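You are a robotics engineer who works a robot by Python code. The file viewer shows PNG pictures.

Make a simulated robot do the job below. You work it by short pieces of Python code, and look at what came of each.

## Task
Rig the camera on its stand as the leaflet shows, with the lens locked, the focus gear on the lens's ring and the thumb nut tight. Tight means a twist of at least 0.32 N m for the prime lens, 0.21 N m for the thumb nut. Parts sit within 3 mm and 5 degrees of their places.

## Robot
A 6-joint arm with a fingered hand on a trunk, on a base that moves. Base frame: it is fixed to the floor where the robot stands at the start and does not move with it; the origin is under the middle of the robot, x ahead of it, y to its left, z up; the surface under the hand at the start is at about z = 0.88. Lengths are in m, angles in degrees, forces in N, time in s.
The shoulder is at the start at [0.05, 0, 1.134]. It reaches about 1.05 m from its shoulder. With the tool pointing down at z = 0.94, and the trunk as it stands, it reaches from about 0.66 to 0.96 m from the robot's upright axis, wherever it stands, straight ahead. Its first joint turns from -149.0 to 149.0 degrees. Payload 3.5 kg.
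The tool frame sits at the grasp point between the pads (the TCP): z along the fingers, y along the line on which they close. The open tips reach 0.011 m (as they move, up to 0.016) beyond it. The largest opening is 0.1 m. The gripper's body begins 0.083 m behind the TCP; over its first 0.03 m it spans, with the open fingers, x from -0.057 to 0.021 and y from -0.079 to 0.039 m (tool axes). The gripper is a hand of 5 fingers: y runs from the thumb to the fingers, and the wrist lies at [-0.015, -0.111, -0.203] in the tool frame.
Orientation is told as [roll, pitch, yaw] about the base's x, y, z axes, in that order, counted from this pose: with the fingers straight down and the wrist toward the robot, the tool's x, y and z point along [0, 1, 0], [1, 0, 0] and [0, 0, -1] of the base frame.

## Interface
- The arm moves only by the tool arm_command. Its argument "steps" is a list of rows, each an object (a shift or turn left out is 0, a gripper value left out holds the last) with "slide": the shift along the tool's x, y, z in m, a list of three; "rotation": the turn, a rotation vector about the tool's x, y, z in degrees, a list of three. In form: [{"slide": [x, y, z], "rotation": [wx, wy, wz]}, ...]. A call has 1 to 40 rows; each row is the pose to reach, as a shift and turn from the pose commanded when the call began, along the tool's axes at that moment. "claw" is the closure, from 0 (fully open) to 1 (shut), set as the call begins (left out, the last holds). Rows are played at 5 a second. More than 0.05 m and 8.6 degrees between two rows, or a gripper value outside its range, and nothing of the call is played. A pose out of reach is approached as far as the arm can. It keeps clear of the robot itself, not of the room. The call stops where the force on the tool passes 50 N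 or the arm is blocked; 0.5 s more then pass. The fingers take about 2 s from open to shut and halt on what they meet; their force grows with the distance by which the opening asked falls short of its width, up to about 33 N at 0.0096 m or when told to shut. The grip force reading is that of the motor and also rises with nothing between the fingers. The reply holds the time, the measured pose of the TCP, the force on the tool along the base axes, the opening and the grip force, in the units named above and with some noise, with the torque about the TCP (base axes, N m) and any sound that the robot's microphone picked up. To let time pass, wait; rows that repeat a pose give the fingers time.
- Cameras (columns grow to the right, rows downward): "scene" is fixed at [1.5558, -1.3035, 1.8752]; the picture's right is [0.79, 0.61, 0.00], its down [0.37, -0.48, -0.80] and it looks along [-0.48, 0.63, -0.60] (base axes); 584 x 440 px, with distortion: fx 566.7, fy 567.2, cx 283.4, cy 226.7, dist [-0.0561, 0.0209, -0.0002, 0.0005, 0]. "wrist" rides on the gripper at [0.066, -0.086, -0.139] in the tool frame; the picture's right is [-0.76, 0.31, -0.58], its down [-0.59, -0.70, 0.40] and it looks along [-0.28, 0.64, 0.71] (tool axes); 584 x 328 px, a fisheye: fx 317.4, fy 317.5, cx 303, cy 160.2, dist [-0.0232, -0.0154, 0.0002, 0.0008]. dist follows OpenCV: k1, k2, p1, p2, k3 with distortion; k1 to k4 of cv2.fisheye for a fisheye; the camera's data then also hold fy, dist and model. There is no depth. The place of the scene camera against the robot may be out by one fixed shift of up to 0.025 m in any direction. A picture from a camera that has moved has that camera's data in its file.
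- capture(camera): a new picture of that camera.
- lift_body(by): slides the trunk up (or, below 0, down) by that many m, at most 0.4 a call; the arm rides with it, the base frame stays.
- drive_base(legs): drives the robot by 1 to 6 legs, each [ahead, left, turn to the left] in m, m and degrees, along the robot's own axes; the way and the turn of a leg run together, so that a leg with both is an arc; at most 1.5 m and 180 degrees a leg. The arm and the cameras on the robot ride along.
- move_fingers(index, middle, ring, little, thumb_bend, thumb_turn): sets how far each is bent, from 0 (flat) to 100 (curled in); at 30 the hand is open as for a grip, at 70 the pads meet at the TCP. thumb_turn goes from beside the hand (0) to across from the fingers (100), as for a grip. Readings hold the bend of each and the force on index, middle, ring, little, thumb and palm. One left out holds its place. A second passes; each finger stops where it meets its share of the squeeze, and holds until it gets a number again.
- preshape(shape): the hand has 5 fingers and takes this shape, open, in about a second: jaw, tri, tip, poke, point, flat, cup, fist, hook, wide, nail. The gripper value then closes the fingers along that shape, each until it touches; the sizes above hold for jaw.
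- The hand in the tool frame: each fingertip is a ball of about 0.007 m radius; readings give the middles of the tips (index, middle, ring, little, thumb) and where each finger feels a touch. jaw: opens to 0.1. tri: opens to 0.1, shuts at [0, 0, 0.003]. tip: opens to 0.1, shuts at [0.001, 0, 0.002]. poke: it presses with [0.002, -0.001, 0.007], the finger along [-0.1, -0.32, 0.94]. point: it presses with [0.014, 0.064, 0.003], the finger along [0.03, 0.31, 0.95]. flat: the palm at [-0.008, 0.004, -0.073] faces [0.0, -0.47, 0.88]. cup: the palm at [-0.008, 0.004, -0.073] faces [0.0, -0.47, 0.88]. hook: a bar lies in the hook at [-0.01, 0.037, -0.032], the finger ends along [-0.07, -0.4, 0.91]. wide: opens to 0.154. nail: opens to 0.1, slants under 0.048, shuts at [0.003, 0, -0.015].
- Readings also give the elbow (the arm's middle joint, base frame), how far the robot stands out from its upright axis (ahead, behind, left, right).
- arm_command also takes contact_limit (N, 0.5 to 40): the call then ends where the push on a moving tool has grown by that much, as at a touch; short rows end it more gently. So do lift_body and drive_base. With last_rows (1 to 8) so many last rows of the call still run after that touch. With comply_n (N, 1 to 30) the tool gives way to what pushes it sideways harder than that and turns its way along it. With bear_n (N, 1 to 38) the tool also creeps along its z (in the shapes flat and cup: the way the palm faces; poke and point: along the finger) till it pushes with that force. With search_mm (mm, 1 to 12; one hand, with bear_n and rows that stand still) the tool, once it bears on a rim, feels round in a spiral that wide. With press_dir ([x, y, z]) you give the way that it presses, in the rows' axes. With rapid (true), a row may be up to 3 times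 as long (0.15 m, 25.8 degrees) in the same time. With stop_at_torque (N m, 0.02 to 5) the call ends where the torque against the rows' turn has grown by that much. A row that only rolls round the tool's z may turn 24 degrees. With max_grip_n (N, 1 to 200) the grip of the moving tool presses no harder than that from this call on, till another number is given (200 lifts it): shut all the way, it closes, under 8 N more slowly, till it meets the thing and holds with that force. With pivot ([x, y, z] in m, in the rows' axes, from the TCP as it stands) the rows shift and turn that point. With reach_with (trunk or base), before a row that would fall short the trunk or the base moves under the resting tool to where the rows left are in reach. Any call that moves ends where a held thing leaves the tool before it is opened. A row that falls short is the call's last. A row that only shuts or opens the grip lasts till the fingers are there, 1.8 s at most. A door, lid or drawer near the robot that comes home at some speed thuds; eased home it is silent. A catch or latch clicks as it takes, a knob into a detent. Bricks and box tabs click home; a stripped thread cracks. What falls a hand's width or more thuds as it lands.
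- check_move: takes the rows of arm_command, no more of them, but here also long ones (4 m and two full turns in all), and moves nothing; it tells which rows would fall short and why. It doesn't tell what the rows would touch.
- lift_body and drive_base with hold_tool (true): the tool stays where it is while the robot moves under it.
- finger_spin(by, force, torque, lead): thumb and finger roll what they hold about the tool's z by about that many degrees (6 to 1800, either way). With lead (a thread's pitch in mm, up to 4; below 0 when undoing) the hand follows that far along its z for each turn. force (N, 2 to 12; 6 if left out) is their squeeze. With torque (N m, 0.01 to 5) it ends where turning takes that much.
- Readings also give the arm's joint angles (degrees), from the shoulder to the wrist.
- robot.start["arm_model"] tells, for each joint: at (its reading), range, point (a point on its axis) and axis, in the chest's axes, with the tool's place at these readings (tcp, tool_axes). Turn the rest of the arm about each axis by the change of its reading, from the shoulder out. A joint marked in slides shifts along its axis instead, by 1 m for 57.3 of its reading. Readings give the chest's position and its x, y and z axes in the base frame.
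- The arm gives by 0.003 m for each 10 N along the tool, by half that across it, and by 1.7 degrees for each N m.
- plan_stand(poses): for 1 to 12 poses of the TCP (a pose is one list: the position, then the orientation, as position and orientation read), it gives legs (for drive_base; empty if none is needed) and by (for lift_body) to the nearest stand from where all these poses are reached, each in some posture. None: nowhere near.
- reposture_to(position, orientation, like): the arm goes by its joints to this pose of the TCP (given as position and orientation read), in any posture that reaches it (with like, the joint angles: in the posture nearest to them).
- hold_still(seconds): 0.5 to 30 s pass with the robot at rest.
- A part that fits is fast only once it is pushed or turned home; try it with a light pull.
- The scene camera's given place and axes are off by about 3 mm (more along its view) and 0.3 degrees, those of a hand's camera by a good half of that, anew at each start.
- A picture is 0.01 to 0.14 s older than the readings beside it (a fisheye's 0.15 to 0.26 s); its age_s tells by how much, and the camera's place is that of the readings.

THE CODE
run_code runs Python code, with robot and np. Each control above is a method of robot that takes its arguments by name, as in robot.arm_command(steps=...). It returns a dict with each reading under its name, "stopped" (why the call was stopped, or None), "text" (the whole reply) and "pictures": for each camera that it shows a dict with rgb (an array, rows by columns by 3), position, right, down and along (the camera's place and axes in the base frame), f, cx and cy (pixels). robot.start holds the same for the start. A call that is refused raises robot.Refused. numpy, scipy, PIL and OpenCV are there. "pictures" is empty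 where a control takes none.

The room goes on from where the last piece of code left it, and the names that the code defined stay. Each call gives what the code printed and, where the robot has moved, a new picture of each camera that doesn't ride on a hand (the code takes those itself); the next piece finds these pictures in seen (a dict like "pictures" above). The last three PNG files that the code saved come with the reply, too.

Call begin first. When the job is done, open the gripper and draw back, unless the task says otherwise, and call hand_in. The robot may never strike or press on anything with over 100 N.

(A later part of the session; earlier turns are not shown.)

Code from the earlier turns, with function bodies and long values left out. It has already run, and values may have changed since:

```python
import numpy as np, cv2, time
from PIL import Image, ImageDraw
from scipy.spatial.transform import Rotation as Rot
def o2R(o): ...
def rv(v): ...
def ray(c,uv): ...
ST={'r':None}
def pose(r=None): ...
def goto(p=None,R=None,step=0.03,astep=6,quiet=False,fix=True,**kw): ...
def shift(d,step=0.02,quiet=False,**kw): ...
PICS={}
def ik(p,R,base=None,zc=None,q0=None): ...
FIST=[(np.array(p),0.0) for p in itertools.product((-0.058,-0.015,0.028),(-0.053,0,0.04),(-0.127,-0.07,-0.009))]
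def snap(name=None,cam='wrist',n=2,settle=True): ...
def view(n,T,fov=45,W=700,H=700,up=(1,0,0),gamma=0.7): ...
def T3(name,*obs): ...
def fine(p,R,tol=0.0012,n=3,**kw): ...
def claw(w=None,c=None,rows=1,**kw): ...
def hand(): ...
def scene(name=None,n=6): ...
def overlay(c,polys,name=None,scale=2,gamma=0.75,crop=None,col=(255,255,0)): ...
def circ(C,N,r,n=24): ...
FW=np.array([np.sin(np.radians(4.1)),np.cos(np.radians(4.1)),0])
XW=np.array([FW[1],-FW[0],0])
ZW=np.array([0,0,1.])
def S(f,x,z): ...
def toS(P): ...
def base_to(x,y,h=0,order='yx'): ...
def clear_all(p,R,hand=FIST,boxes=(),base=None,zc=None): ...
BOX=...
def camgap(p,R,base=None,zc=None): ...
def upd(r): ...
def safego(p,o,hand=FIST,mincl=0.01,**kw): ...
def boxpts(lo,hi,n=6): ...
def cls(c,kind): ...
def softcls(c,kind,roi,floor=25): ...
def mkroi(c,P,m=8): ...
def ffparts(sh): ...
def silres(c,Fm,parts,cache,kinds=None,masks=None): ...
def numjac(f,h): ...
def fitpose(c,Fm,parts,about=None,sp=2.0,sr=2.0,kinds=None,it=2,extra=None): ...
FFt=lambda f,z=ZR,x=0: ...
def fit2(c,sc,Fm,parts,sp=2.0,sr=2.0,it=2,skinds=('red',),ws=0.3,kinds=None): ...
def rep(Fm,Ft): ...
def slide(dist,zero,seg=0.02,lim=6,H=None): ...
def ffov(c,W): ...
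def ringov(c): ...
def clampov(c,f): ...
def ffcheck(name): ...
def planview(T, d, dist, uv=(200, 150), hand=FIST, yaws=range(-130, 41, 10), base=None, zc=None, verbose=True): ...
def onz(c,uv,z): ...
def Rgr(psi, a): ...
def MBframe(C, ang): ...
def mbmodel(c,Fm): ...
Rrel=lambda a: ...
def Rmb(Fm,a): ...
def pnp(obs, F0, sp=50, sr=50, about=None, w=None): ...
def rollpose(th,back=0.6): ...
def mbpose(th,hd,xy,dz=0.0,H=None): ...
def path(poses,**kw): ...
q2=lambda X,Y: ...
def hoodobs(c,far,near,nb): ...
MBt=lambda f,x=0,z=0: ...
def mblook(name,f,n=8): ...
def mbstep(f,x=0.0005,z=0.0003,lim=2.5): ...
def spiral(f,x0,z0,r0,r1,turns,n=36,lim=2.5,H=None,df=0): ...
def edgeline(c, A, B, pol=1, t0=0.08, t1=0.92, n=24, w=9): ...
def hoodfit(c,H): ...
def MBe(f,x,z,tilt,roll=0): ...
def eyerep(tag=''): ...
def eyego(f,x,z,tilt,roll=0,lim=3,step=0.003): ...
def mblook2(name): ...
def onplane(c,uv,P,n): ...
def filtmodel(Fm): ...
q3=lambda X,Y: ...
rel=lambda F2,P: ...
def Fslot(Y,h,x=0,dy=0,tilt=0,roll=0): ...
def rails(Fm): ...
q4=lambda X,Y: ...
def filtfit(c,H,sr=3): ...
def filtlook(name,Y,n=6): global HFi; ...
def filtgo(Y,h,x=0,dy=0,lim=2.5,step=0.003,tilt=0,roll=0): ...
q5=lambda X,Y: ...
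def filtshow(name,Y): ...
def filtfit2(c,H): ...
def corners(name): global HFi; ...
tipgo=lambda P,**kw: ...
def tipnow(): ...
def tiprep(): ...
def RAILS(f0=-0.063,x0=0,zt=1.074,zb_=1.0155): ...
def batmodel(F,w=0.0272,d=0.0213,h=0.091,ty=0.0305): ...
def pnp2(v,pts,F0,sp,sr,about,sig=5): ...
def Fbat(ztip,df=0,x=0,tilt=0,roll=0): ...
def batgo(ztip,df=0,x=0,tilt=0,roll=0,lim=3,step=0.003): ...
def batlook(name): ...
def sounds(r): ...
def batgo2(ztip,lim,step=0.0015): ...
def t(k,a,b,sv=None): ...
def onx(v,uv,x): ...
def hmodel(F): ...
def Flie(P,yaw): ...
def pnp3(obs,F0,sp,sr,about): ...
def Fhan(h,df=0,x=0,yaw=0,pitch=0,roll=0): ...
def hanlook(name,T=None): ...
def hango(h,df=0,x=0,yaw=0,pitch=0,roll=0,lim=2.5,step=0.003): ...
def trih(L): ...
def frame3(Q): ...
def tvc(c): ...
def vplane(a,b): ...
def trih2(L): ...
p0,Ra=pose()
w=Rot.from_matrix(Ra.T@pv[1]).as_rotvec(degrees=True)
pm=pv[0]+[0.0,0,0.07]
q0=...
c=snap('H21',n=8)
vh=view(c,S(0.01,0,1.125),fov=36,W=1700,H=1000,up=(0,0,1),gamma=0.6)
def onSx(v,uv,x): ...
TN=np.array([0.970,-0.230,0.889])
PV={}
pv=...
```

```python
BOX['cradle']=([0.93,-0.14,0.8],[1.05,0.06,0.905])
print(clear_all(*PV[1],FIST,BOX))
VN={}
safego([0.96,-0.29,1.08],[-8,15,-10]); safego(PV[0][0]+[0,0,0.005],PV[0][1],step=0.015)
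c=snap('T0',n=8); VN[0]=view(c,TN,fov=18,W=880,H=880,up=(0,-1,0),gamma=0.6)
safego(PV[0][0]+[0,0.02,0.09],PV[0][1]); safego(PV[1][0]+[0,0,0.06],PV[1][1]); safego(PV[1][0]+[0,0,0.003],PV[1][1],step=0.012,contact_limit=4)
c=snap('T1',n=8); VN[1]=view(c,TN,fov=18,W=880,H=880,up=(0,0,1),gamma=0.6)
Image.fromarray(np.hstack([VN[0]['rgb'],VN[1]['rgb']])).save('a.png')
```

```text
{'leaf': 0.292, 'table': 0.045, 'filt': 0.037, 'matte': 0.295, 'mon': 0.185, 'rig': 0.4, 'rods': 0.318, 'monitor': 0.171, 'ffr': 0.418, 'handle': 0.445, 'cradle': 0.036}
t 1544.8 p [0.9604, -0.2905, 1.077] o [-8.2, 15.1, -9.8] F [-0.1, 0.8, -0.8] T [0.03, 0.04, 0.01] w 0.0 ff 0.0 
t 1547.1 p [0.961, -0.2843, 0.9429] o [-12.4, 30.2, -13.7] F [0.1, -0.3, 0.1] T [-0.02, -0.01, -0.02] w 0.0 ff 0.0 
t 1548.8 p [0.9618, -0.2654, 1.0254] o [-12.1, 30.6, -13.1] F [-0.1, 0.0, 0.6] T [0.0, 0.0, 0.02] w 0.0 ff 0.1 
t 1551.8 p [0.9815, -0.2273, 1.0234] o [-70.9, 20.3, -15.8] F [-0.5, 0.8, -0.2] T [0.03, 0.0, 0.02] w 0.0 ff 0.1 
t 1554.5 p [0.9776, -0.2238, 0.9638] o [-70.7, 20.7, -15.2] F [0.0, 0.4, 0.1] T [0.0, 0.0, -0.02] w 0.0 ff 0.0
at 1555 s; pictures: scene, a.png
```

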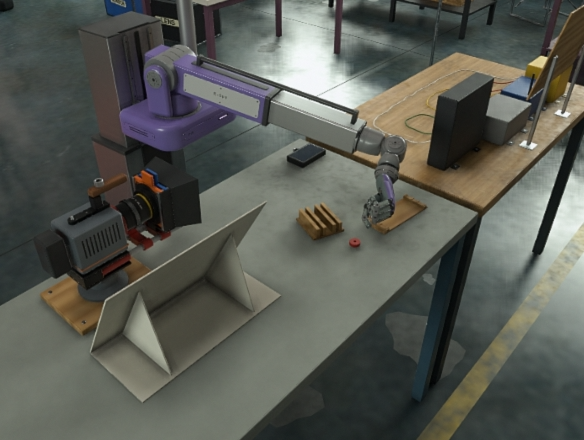

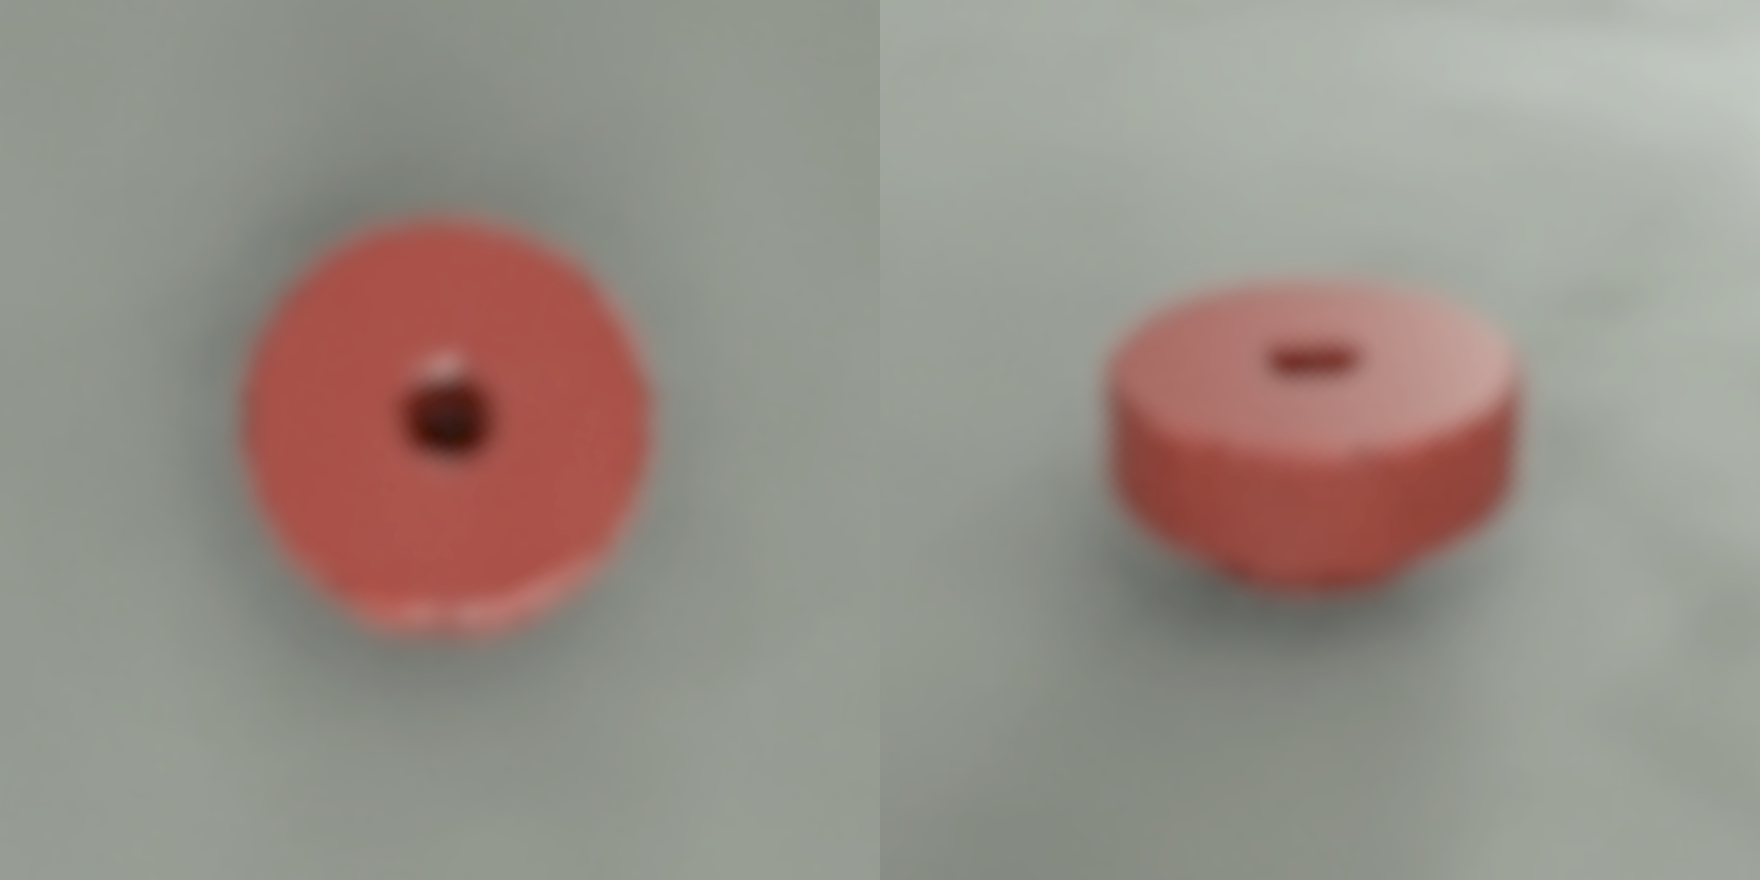

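```python
NC=T3('nut top',(VN[0],(447,410)),(VN[1],(1314-880,362)))
def nmodel(F,r=0.0143,rb=0.008,hr=0.0095,hb=0.0148):
    C,R=F; Z=R[:,2]
    return [circ(C,Z,r,40),circ(C,Z,0.003,16),circ(C-Z*hr,Z,r,40),circ(C-Z*hb,Z,rb,30)]
FN=(NC,np.eye(3))
Image.fromarray(np.hstack([overlay(VN[k],nmodel(FN),scale=1,gamma=1) for k in (0,1)])).save('a.png')
```

```text
nut top [ 0.97   -0.2309  0.8949] [[-7.8, 1.9], [8.1, -0.4]]
at 1555 s; pictures: a.png
```

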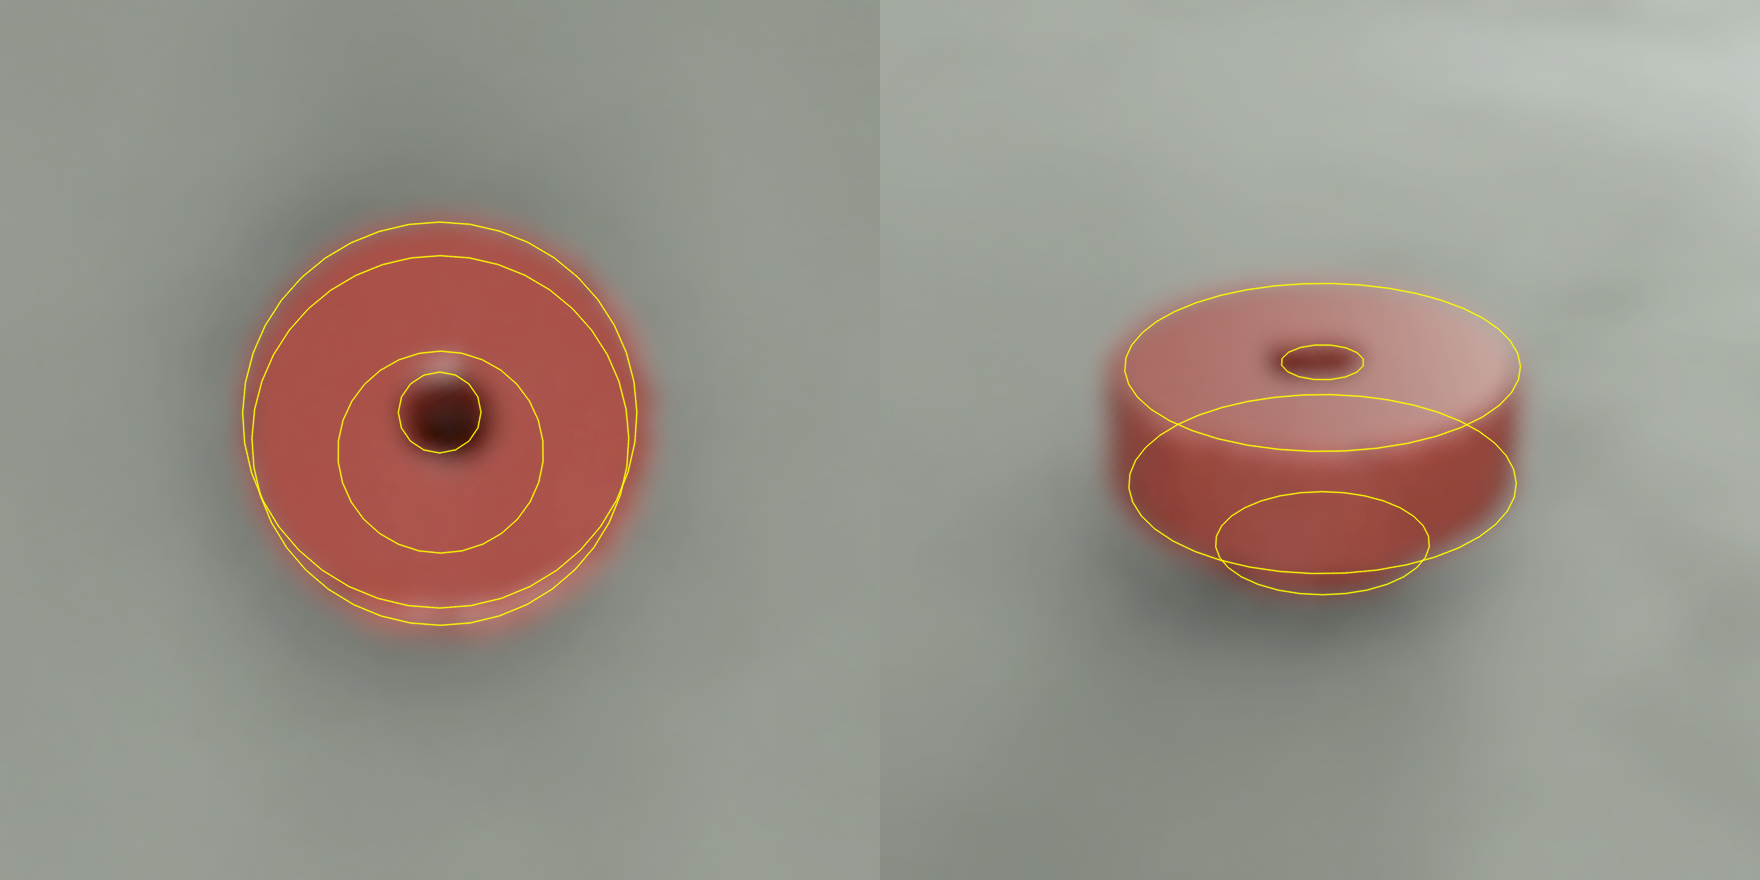

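```python
def nmodel(F,r=0.0148,rb=0.008,hr=0.0093,hb=0.0148):
    C,R=F; Z=R[:,2]
    return [circ(C,Z,r,40),circ(C,Z,0.0033,16),circ(C-Z*hr,Z,r,40),circ(C-Z*hb,Z,rb,30)]
safego(PV[1][0]+[0,0,0.08],PV[1][1]); safego([0.97,-0.231,1.0],[0,0,0])
upd(robot.preshape(shape='tri')); claw(0.048); 
fine([0.969,-0.231,0.925],[0,0,0],step=0.015); hand()
c=snap('T2',n=6); v=view(c,NC,fov=30,W=1000,H=900,up=(0,0,1),gamma=0.6); overlay(v,nmodel(FN),'a.png',scale=1,gamma=1);
```

```text
t 1556.0 p [0.9746, -0.2221, 1.0389] o [-70.4, 20.3, -15.5] F [0.3, 0.6, 0.6] T [0.03, -0.04, -0.03] w 0.0 ff 0.0 
t 1559.0 p [0.9729, -0.2341, 1.003] o [0.0, 0.0, -0.1] F [0.3, 0.1, 1.5] T [-0.01, -0.01, 0.01] w 0.0 ff 0.0 
t 1562.4 p [0.9728, -0.2331, 1.0011] o [0.0, 0.0, -0.2] F [0.03, 0.05, -0.02] T [0.0, 0.01, -0.01] w 0.0468 ff 0.1 
t 1565.1 p [0.9678, -0.231, 0.9255] o [-0.1, 0.1, 0.3] F [-0.1, 0.3, 0.4] T [-0.02, -0.03, -0.05] w 0.0468 ff 0.1 
bend [51.0, 51.0, 94.0, 95.0, 53.0, 100.0] ff [0.0, 0.0, 0.1, 0.0, 0.0, 0.1] tips [[0.0076, 0.0314, 0.0041], [-0.009, 0.0314, 0.0039], [-0.0247, -0.0173, -0.0417], [-0.0342, -0.0164, -0.0483], [0.0002, -0.0318, 0.0024]] {}
at 1566 s; pictures: scene, a.png
```

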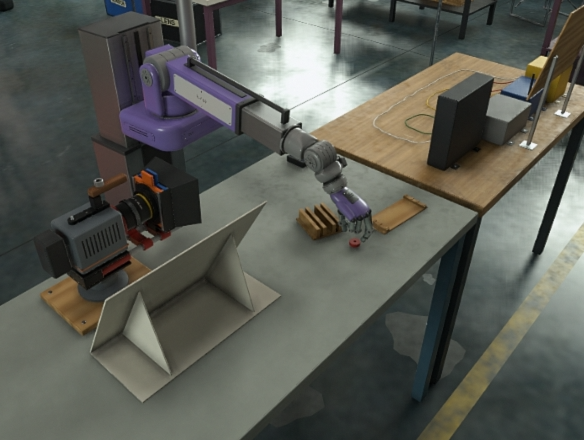

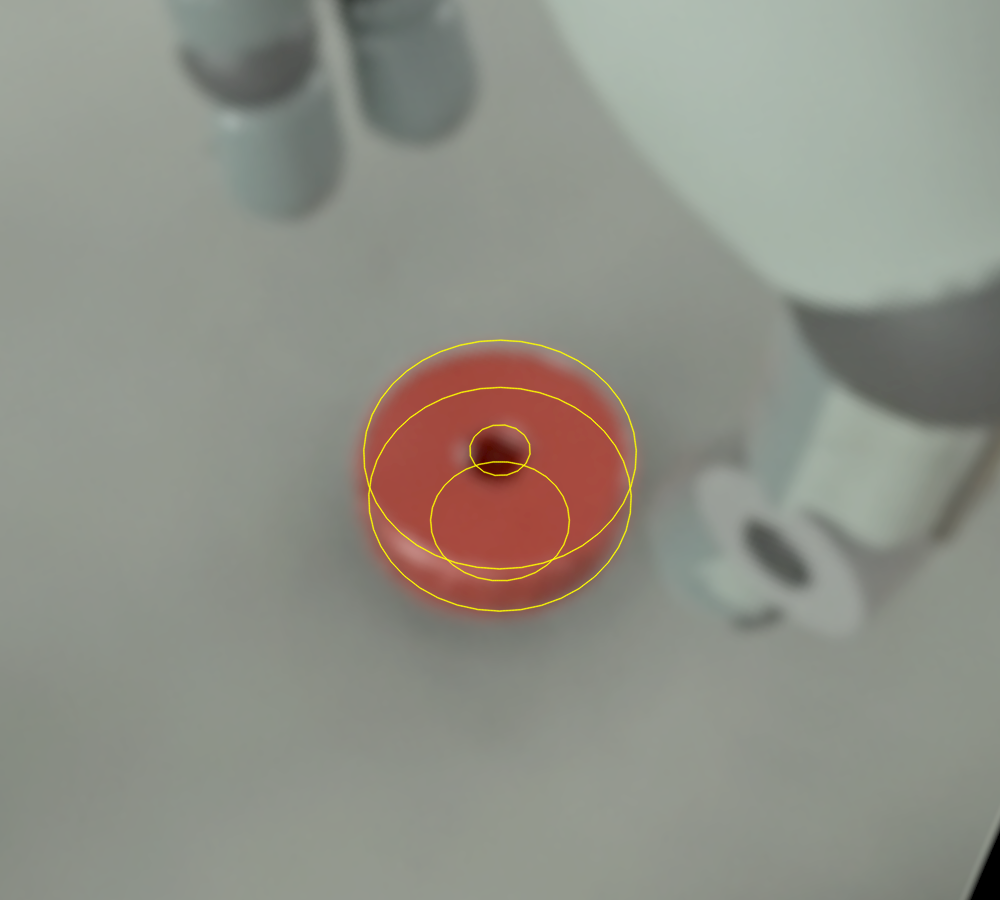

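```python
P0=np.array([0.9690,-0.2302,0])
goto(P0+[0,0,0.902],[0,0,0],step=0.006,contact_limit=3)
r=goto(P0+[0,0,0.888],[0,0,0],step=0.0015,contact_limit=2.5)
zs=[upd(robot.hold_still(seconds=0.5))['position'][2] for _ in range(2)]; print(zs,ST['r']['mean force'])
zt_=np.mean(zs)
fine(P0+[0,0,zt_+0.003],[0,0,0],tol=0.001)
claw(0.036,rows=2); claw(c=1,rows=5,max_grip_n=10); hand()
c=snap('T3',n=5)
shift([0,0,0.02],step=0.006); shift([0,0,0.03],step=0.01); hand()
c2=snap('T4',n=8)
ims=[]
for cc in (c,c2):
    p,R=cc['tcp']; Fn=(p+R@np.array([0,0.001,-0.0012]),R@np.diag([1,-1,-1.])); v=view(cc,Fn[0],fov=24,W=880,H=880,up=(0,0,1),gamma=0.6); ims.append(overlay(v,nmodel(Fn),scale=1,gamma=1))
vn=v
Image.fromarray(np.hstack(ims)).save('a.png')
```

```text
t 1566.9 p [0.9713, -0.2322, 0.9002] o [0.1, -0.3, -0.2] F [0.0, -0.6, 0.3] T [-0.03, -0.01, 0.0] w 0.0468 ff 0.0 
t 1569.2 p [0.9678, -0.2287, 0.8921] o [0.1, -0.1, -0.1] F [0.3, 0.6, -0.9] T [-0.01, -0.01, 0.0] w 0.0482 ff 0.0 STOP:stopped in row 9: the force on the tool changed by as much as was asked; the commanded pose now lies
[0.8922, 0.8922] [0.08, 0.55, 0.06]
t 1572.1 p [0.9701, -0.2311, 0.8962] o [0.0, 0.0, -0.1] F [-0.2, -0.2, -0.3] T [-0.03, 0.03, -0.01] w 0.0482 ff 0.1 
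t 1573.3 p [0.9701, -0.2307, 0.8957] o [0.0, 0.0, -0.1] F [-0.03, -0.22, -0.02] T [0.0, -0.01, -0.01] w 0.0346 ff 0.1 
t 1575.3 p [0.9686, -0.2312, 0.8951] o [0.0, 0.0, -0.1] F [-0.23, -0.15, 0.08] T [0.02, -0.01, -0.05] w 0.0231 ff 10.1 
bend [62.0, 62.0, 100.0, 100.0, 61.0, 100.0] ff [4.9, 4.5, 0.1, 0.0, 9.1, 0.1] tips [[0.0088, 0.0178, 0.0036], [-0.0079, 0.0176, 0.003], [-0.0236, -0.0202, -0.0529], [-0.0311, -0.0184, -0.0609], [0.0002, -0.0202, 0.0039]] {'touch': [[0.0071, 0.0136, 0.004], [-0.0056, 0.013, 0.0036], None, None, [0.0, -0.0147, 0.0037]]}
t 1577.1 p [0.969, -0.2311, 0.9154] o [0.0, 0.0, -0.1] F [-0.3, 0.2, -0.7] T [0.02, 0.0, -0.02] w 0.0235 ff 10.0 
t 1578.3 p [0.967, -0.2318, 0.9452] o [0.0, 0.1, -0.1] F [-1.3, -0.4, -0.3] T [0.0, -0.01, -0.01] w 0.0235 ff 9.6 
bend [62.0, 62.0, 100.0, 100.0, 61.0, 100.0] ff [5.0, 4.6, 0.1, 0.1, 9.6, 0.0] tips [[0.0088, 0.0178, 0.0036], [-0.0079, 0.0176, 0.003], [-0.0231, -0.0195, -0.0537], [-0.0321, -0.0173, -0.0624], [-0.0006, -0.019, 0.0032]] {'touch': [[0.0073, 0.0138, 0.003], [-0.0056, 0.0128, 0.0038], None, None, [0.0, -0.0146, 0.0035]]}
at 1579 s; pictures: scene, a.png
```

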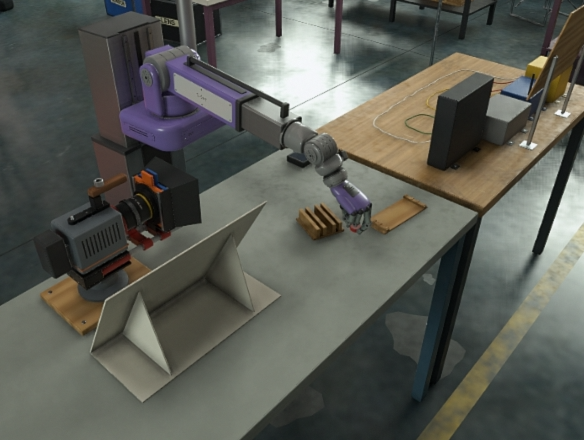

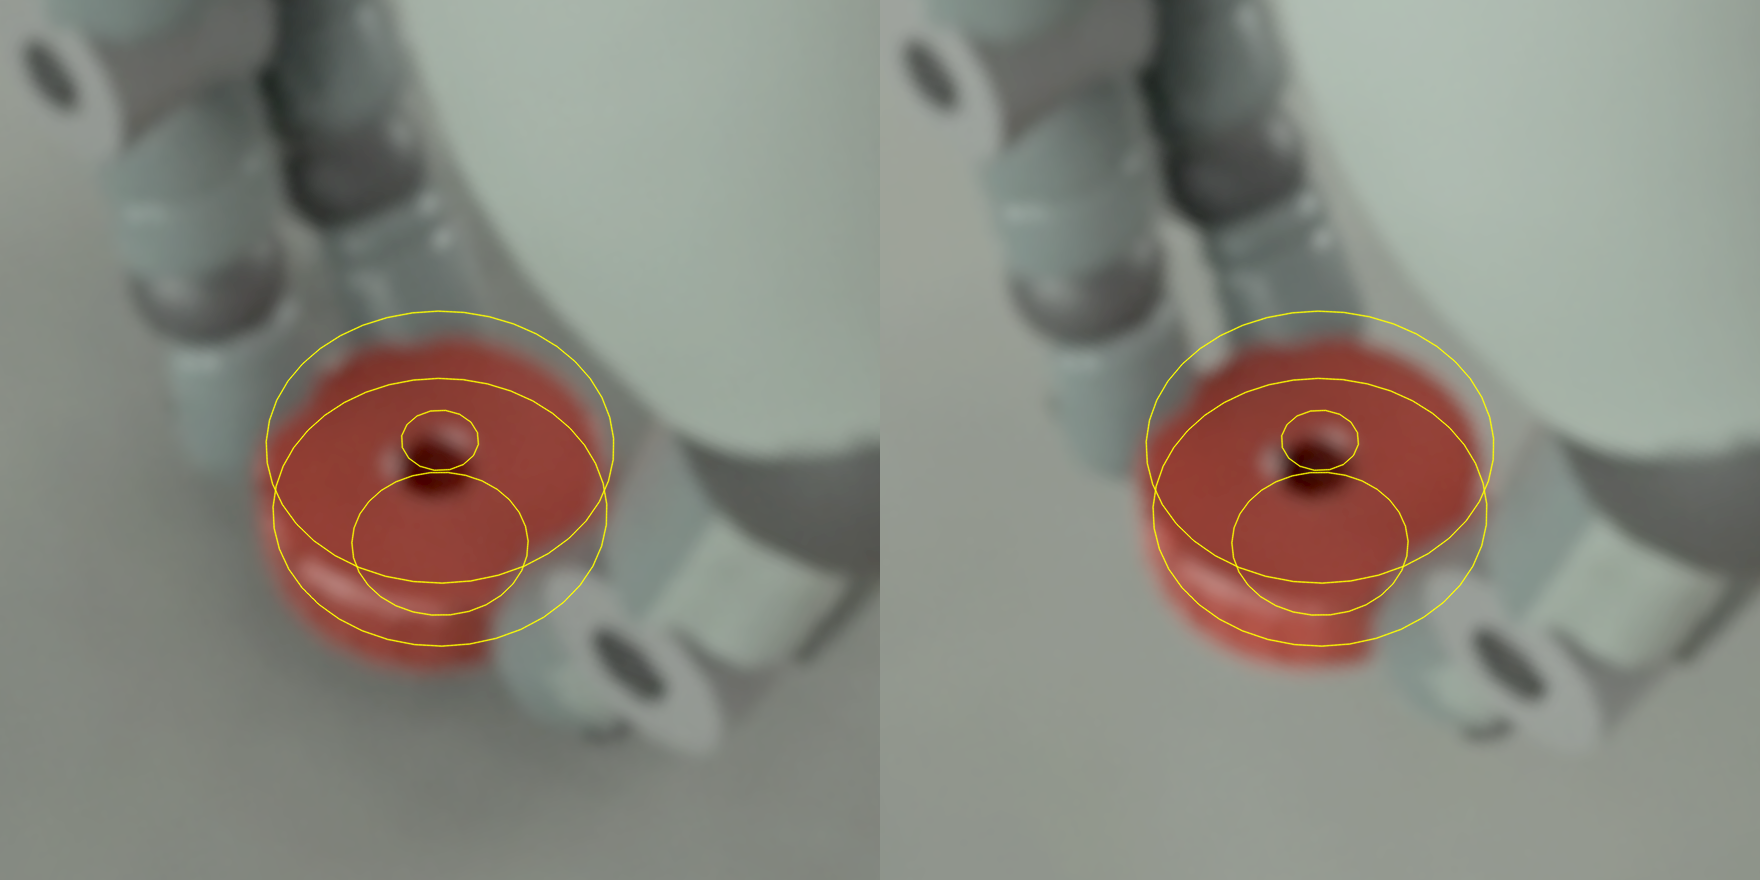

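```python
p,R=c2['tcp']; d=ray(vn,(431,463))
for zt in (-0.001,0.0,0.001,0.002):
    t_=((p+R[:,2]*zt-vn['position'])@R[:,2])/(d@R[:,2]); print(zt,(R.T@(vn['position']+d*t_-p)*1000).round(1))
goto([0.96,-0.22,1.28],[0,0,0],step=0.03)
base_to(-0.22,-0.18,0,'xy'); base_to(-0.22,-0.74,0,'yx'); hand()
STUD=S(-0.0318,0.001,1.1275)
for yw in (40,0,-40): print(yw,ik(STUD+[0,0,0.015],o2R([0,0,yw])),camgap(STUD+[0,0,0.015],o2R([0,0,yw])))
```

```text
-0.001 [ 2.  -0.5 -1. ]
0.0 [1.5 0.1 0. ]
0.001 [1.1 0.8 1. ]
0.002 [0.6 1.4 2. ]
t 1581.6 p [0.9608, -0.2203, 1.2791] o [0.0, 0.0, -0.1] F [0.6, -0.1, -0.1] T [0.0, 0.03, -0.03] w 0.0231 ff 9.9 
t 1584.2 p [0.5438, -0.2156, 1.2788] o [0.0, 0.0, 0.2] F [0.3, 0.0, 0.4] T [0.0, 0.03, -0.01] w 0.0231 ff 9.8 
base [-0.2192, -0.1821, 0.2]
t 1587.5 p [0.5474, -0.7447, 1.2795] o [0.1, 0.0, 0.9] F [0.4, 0.4, -0.8] T [0.0, 0.01, 0.01] w 0.0219 ff 10.3 
base [-0.2144, -0.7189, 0.9]
bend [62.0, 62.0, 100.0, 100.0, 61.0, 100.0] ff [6.4, 5.0, 0.0, 0.0, 9.4, 0.1] tips [[0.0076, 0.0184, 0.0038], [-0.0077, 0.0172, 0.0044], [-0.0231, -0.0192, -0.0553], [-0.0321, -0.0173, -0.0624], [0.0006, -0.0205, 0.0035]] {'touch': [[0.0061, 0.0141, 0.0043], [-0.005, 0.013, 0.0038], None, None, [-0.0015, -0.0143, 0.0035]]}
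40 (array([ 14.2, 102.3,   0. ,  12. ,  29.3, -79.6, -52.8]), True) 53.1
0 (array([  8.9, 103.2,   0. ,   9.3,   5.2, -66.6,  -8.5]), True) 88.2
-40 (array([  2. , 103. ,   0. ,   9.9, -23.2, -74. ,  39.5]), True) 119.7
at 1587 s; pictures: scene
```

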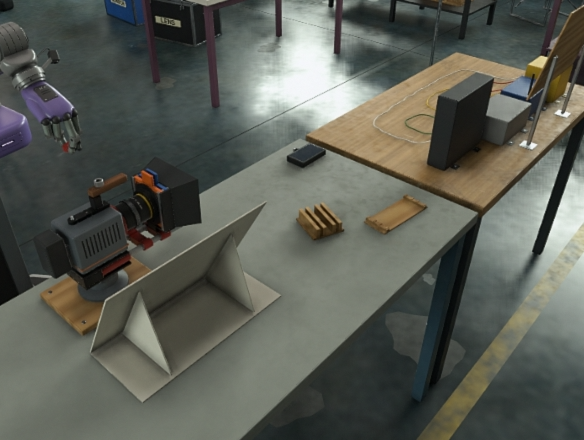

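```python
s=scene('sT5',n=6)
a=PICS['sH20']['rgb'][180:270,280:450]; b=s['rgb'][180:270,280:450]; z=robot.start['pictures']['scene']['rgb'][180:270,280:450]
up=lambda t:cv2.resize(np.asarray(t),None,fx=5,fy=5,interpolation=cv2.INTER_CUBIC)
Image.fromarray(np.vstack([np.hstack([up(a),up(b)]),np.hstack([up(z),up(np.clip(np.abs(a.astype(int)-b)*4,0,255).astype(np.uint8))])])).save('a.png')
```

```text
at 1587 s; pictures: a.png
```

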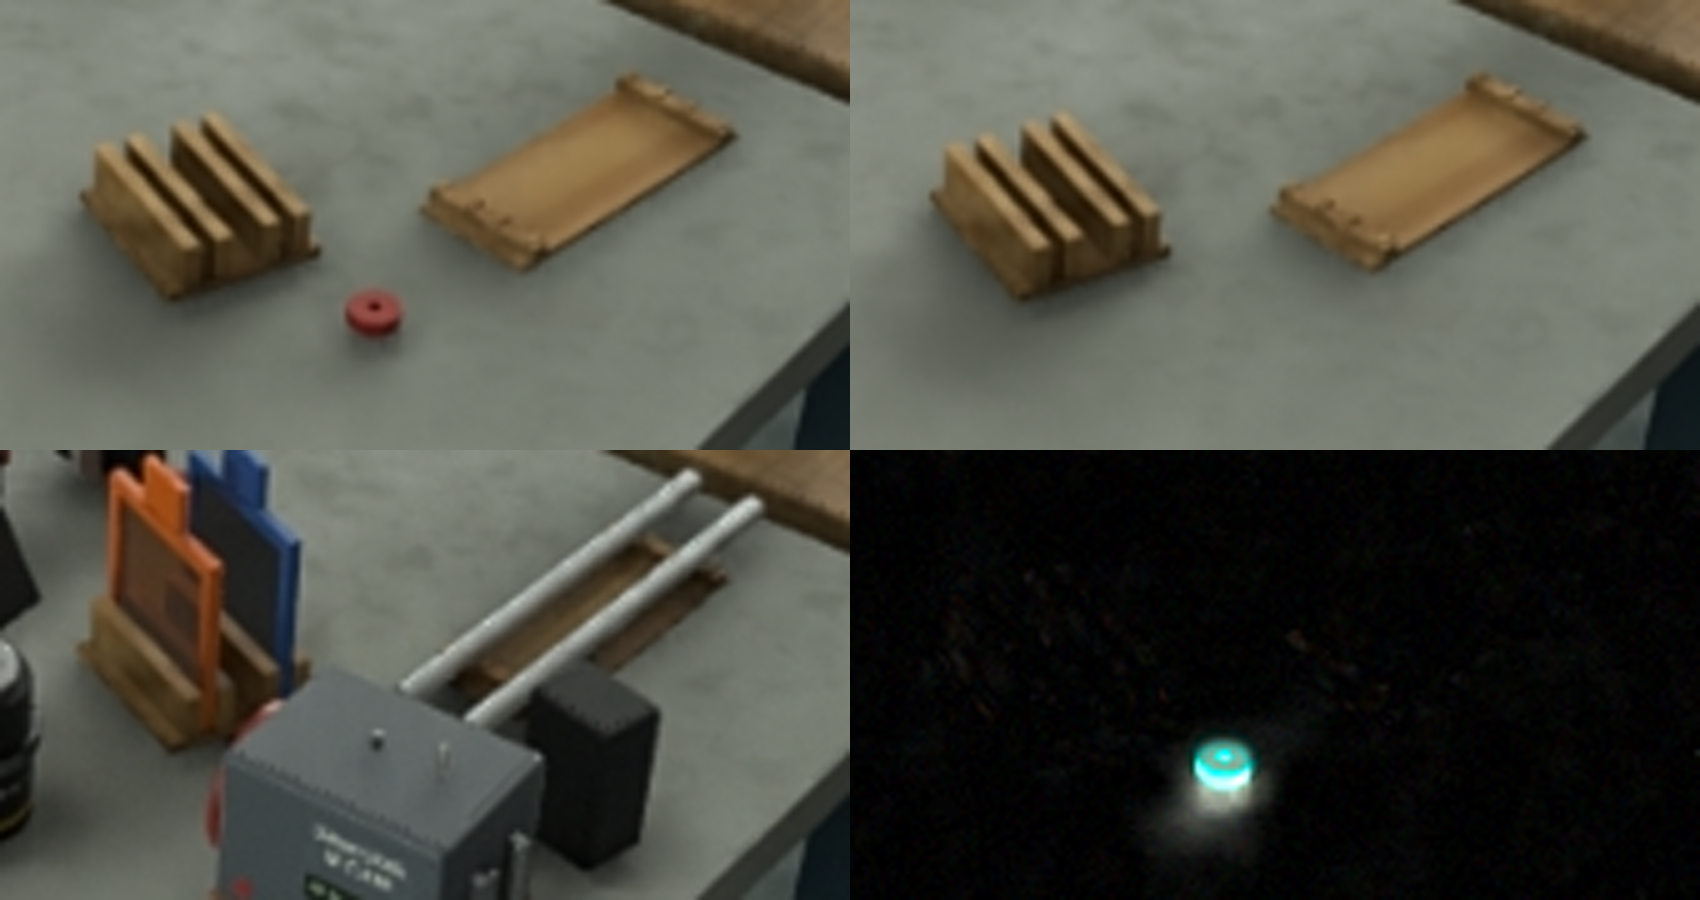

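```python
NT=np.array([0.0011,0.0004,0.0005]); NH=0.0148
def nutpose(h,dx=0,df=0,yaw=30):
    R=o2R([0,0,yaw]); return STUD+XW*dx+FW*df+[0,0,h]-R@(NT+[0,0,NH]),R
def nutnow():
    p,R=pose(); return (p+R@NT,R@np.diag([1,-1,-1.]))
def nutlook(name):
    c=snap(name,n=6); s=scene('s'+name,n=8); p,R=c['tcp']; Fn=(p+R@NT,R@np.diag([1,-1,-1.])); T=STUD+[0,0,0.005]
    M=nmodel(Fn)+[circ(STUD,ZW,0.0026,16),circ(STUD-[0,0,0.0097],ZW,0.0026,16),circ(STUD-[0,0,0.0097],ZW,0.0105,32)]
    v=view(c,T,fov=26,W=880,H=1000,up=(0,0,1),gamma=0.55); w=view(s,T,fov=4,W=800,H=800,up=(0,0,1),gamma=0.55)
    Image.fromarray(np.hstack([v['rgb'],overlay(v,M,scale=1,gamma=1)])).save('a.png'); Image.fromarray(np.hstack([w['rgb'],overlay(w,M,scale=1,gamma=1)])).save('b.png'); return c,v,w
pp,RR=nutpose(0.09); goto(pp,RR,step=0.02)
pp,RR=nutpose(0.022); fine(pp,RR,step=0.008,contact_limit=3)
c,vh,vs=nutlook('T6')
```

```text
t 1589.0 p [0.5681, -0.7933, 1.2324] o [-0.2, 0.0, 30.0] F [-0.4, 0.7, -0.4] T [-0.04, 0.02, -0.02] w 0.022 ff 9.7 
t 1593.0 p [0.5655, -0.7934, 1.1649] o [-0.2, 0.1, 29.9] F [0.5, 0.2, -0.2] T [0.01, 0.01, -0.01] w 0.022 ff 10.1
at 1593 s; pictures: scene, a.png, b.png
```

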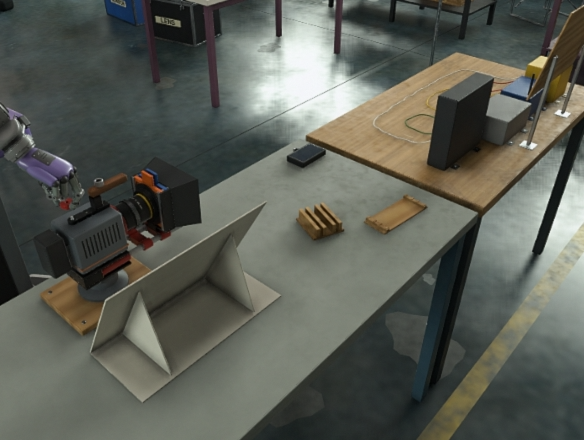

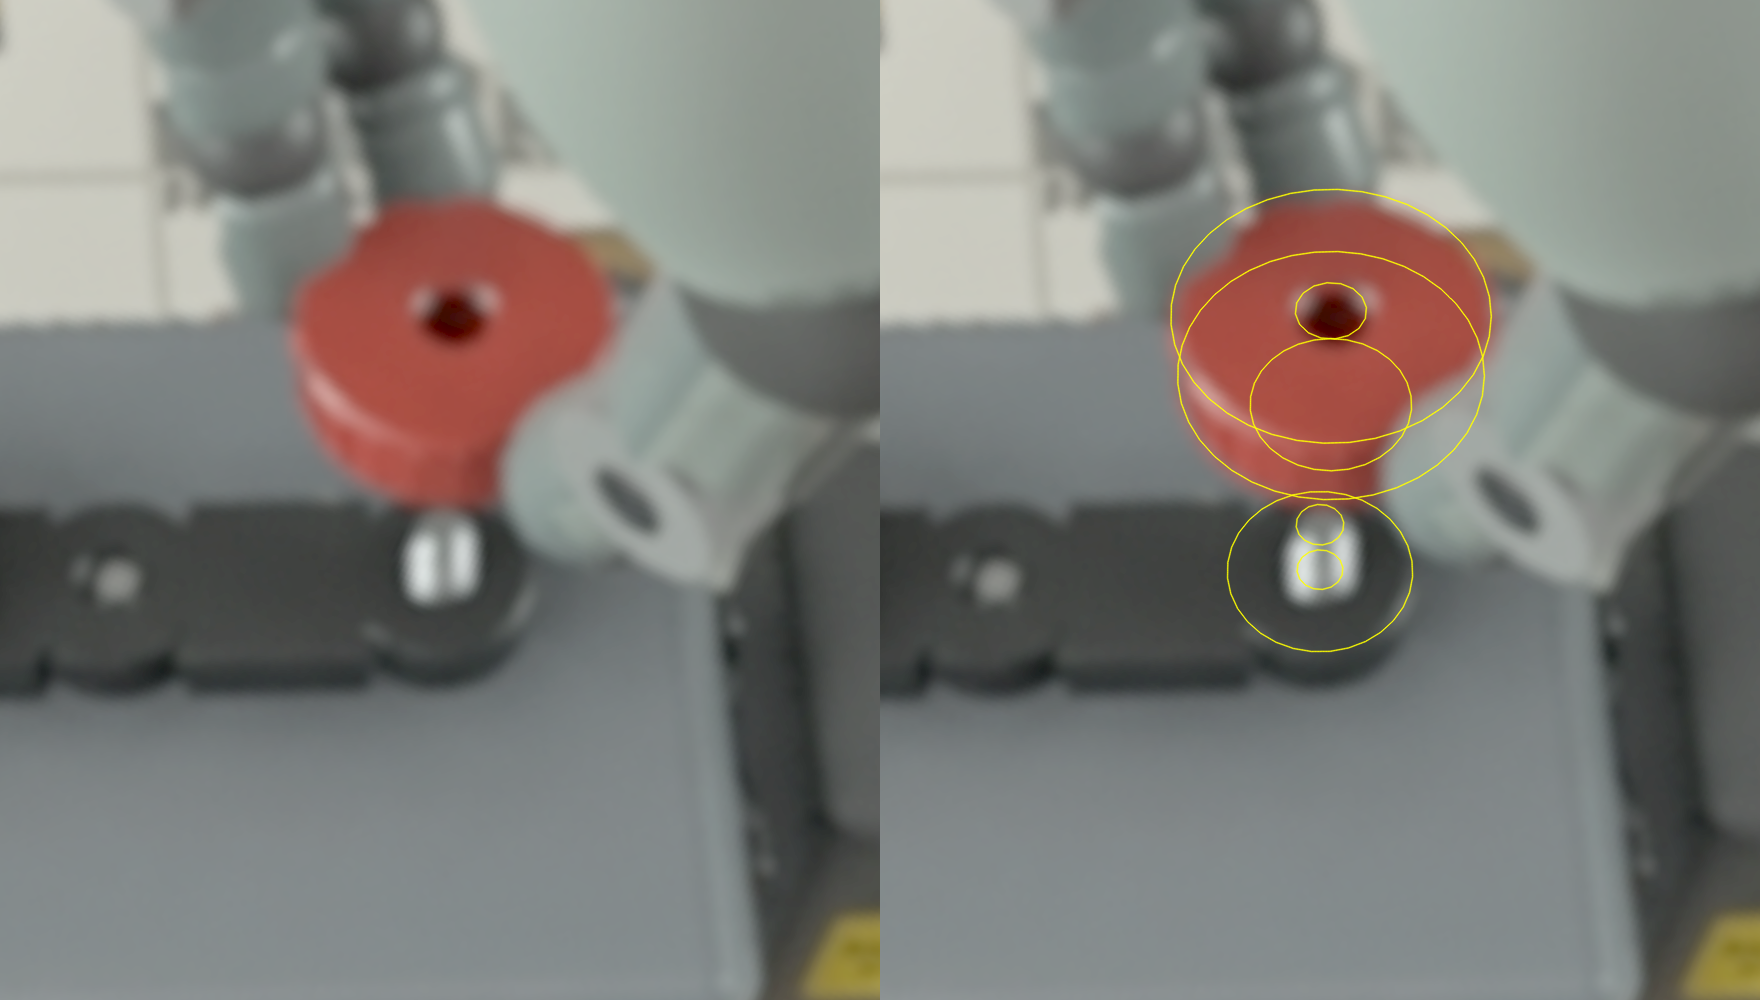

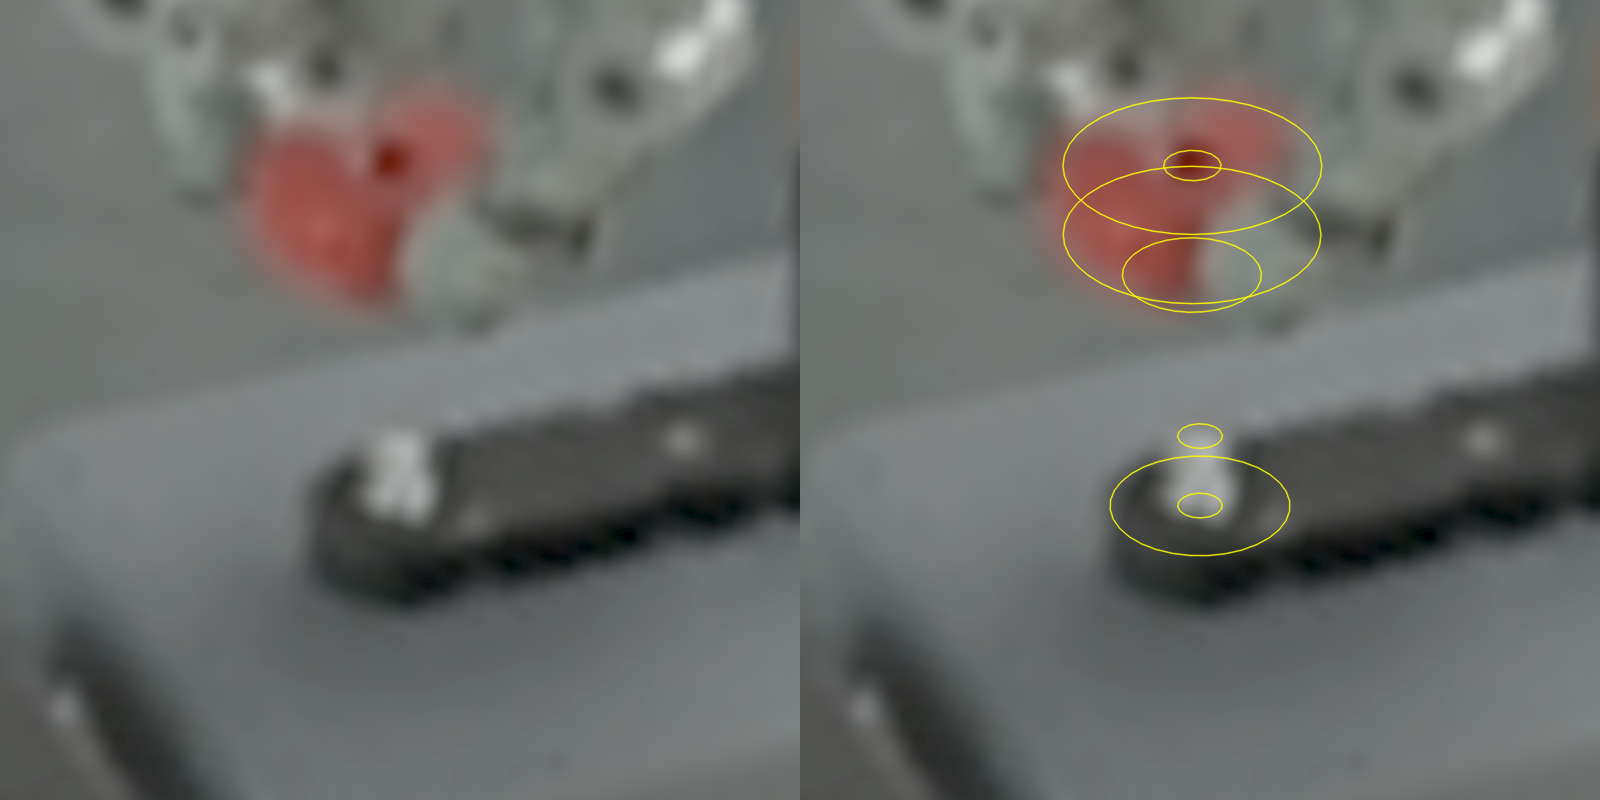

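```python
def tvn(c):
    p,R=c['tcp']; return view(c,p+R@NT,fov=18,W=800,H=800,up=-R[:,2],gamma=0.6)
a=tvn(PICS['T4']); b=tvn(PICS['T6'])
def ov(v,c,Rn=np.eye(3),C=NT):
    p,R=c['tcp']; return overlay(v,nmodel((p+R@C,R@Rn@np.diag([1,-1,-1.]))),scale=1,gamma=1)
Image.fromarray(np.vstack([np.hstack([a['rgb'],b['rgb']]),np.hstack([ov(a,PICS['T4']),ov(b,PICS['T6'])])])).save('a.png'); hand()
```

```text
bend [62.0, 62.0, 100.0, 100.0, 61.0, 100.0] ff [5.6, 4.3, 0.0, 0.0, 8.9, 0.0] tips [[0.009, 0.018, 0.0037], [-0.0092, 0.0169, 0.0037], [-0.0231, -0.0192, -0.0553], [-0.0321, -0.0173, -0.0624], [0.0, -0.0201, 0.0024]] {'touch': [[0.0067, 0.0142, 0.0042], [-0.0066, 0.0132, 0.0031], None, None, [-0.0003, -0.0155, 0.003]]}
at 1593 s; pictures: a.png
```

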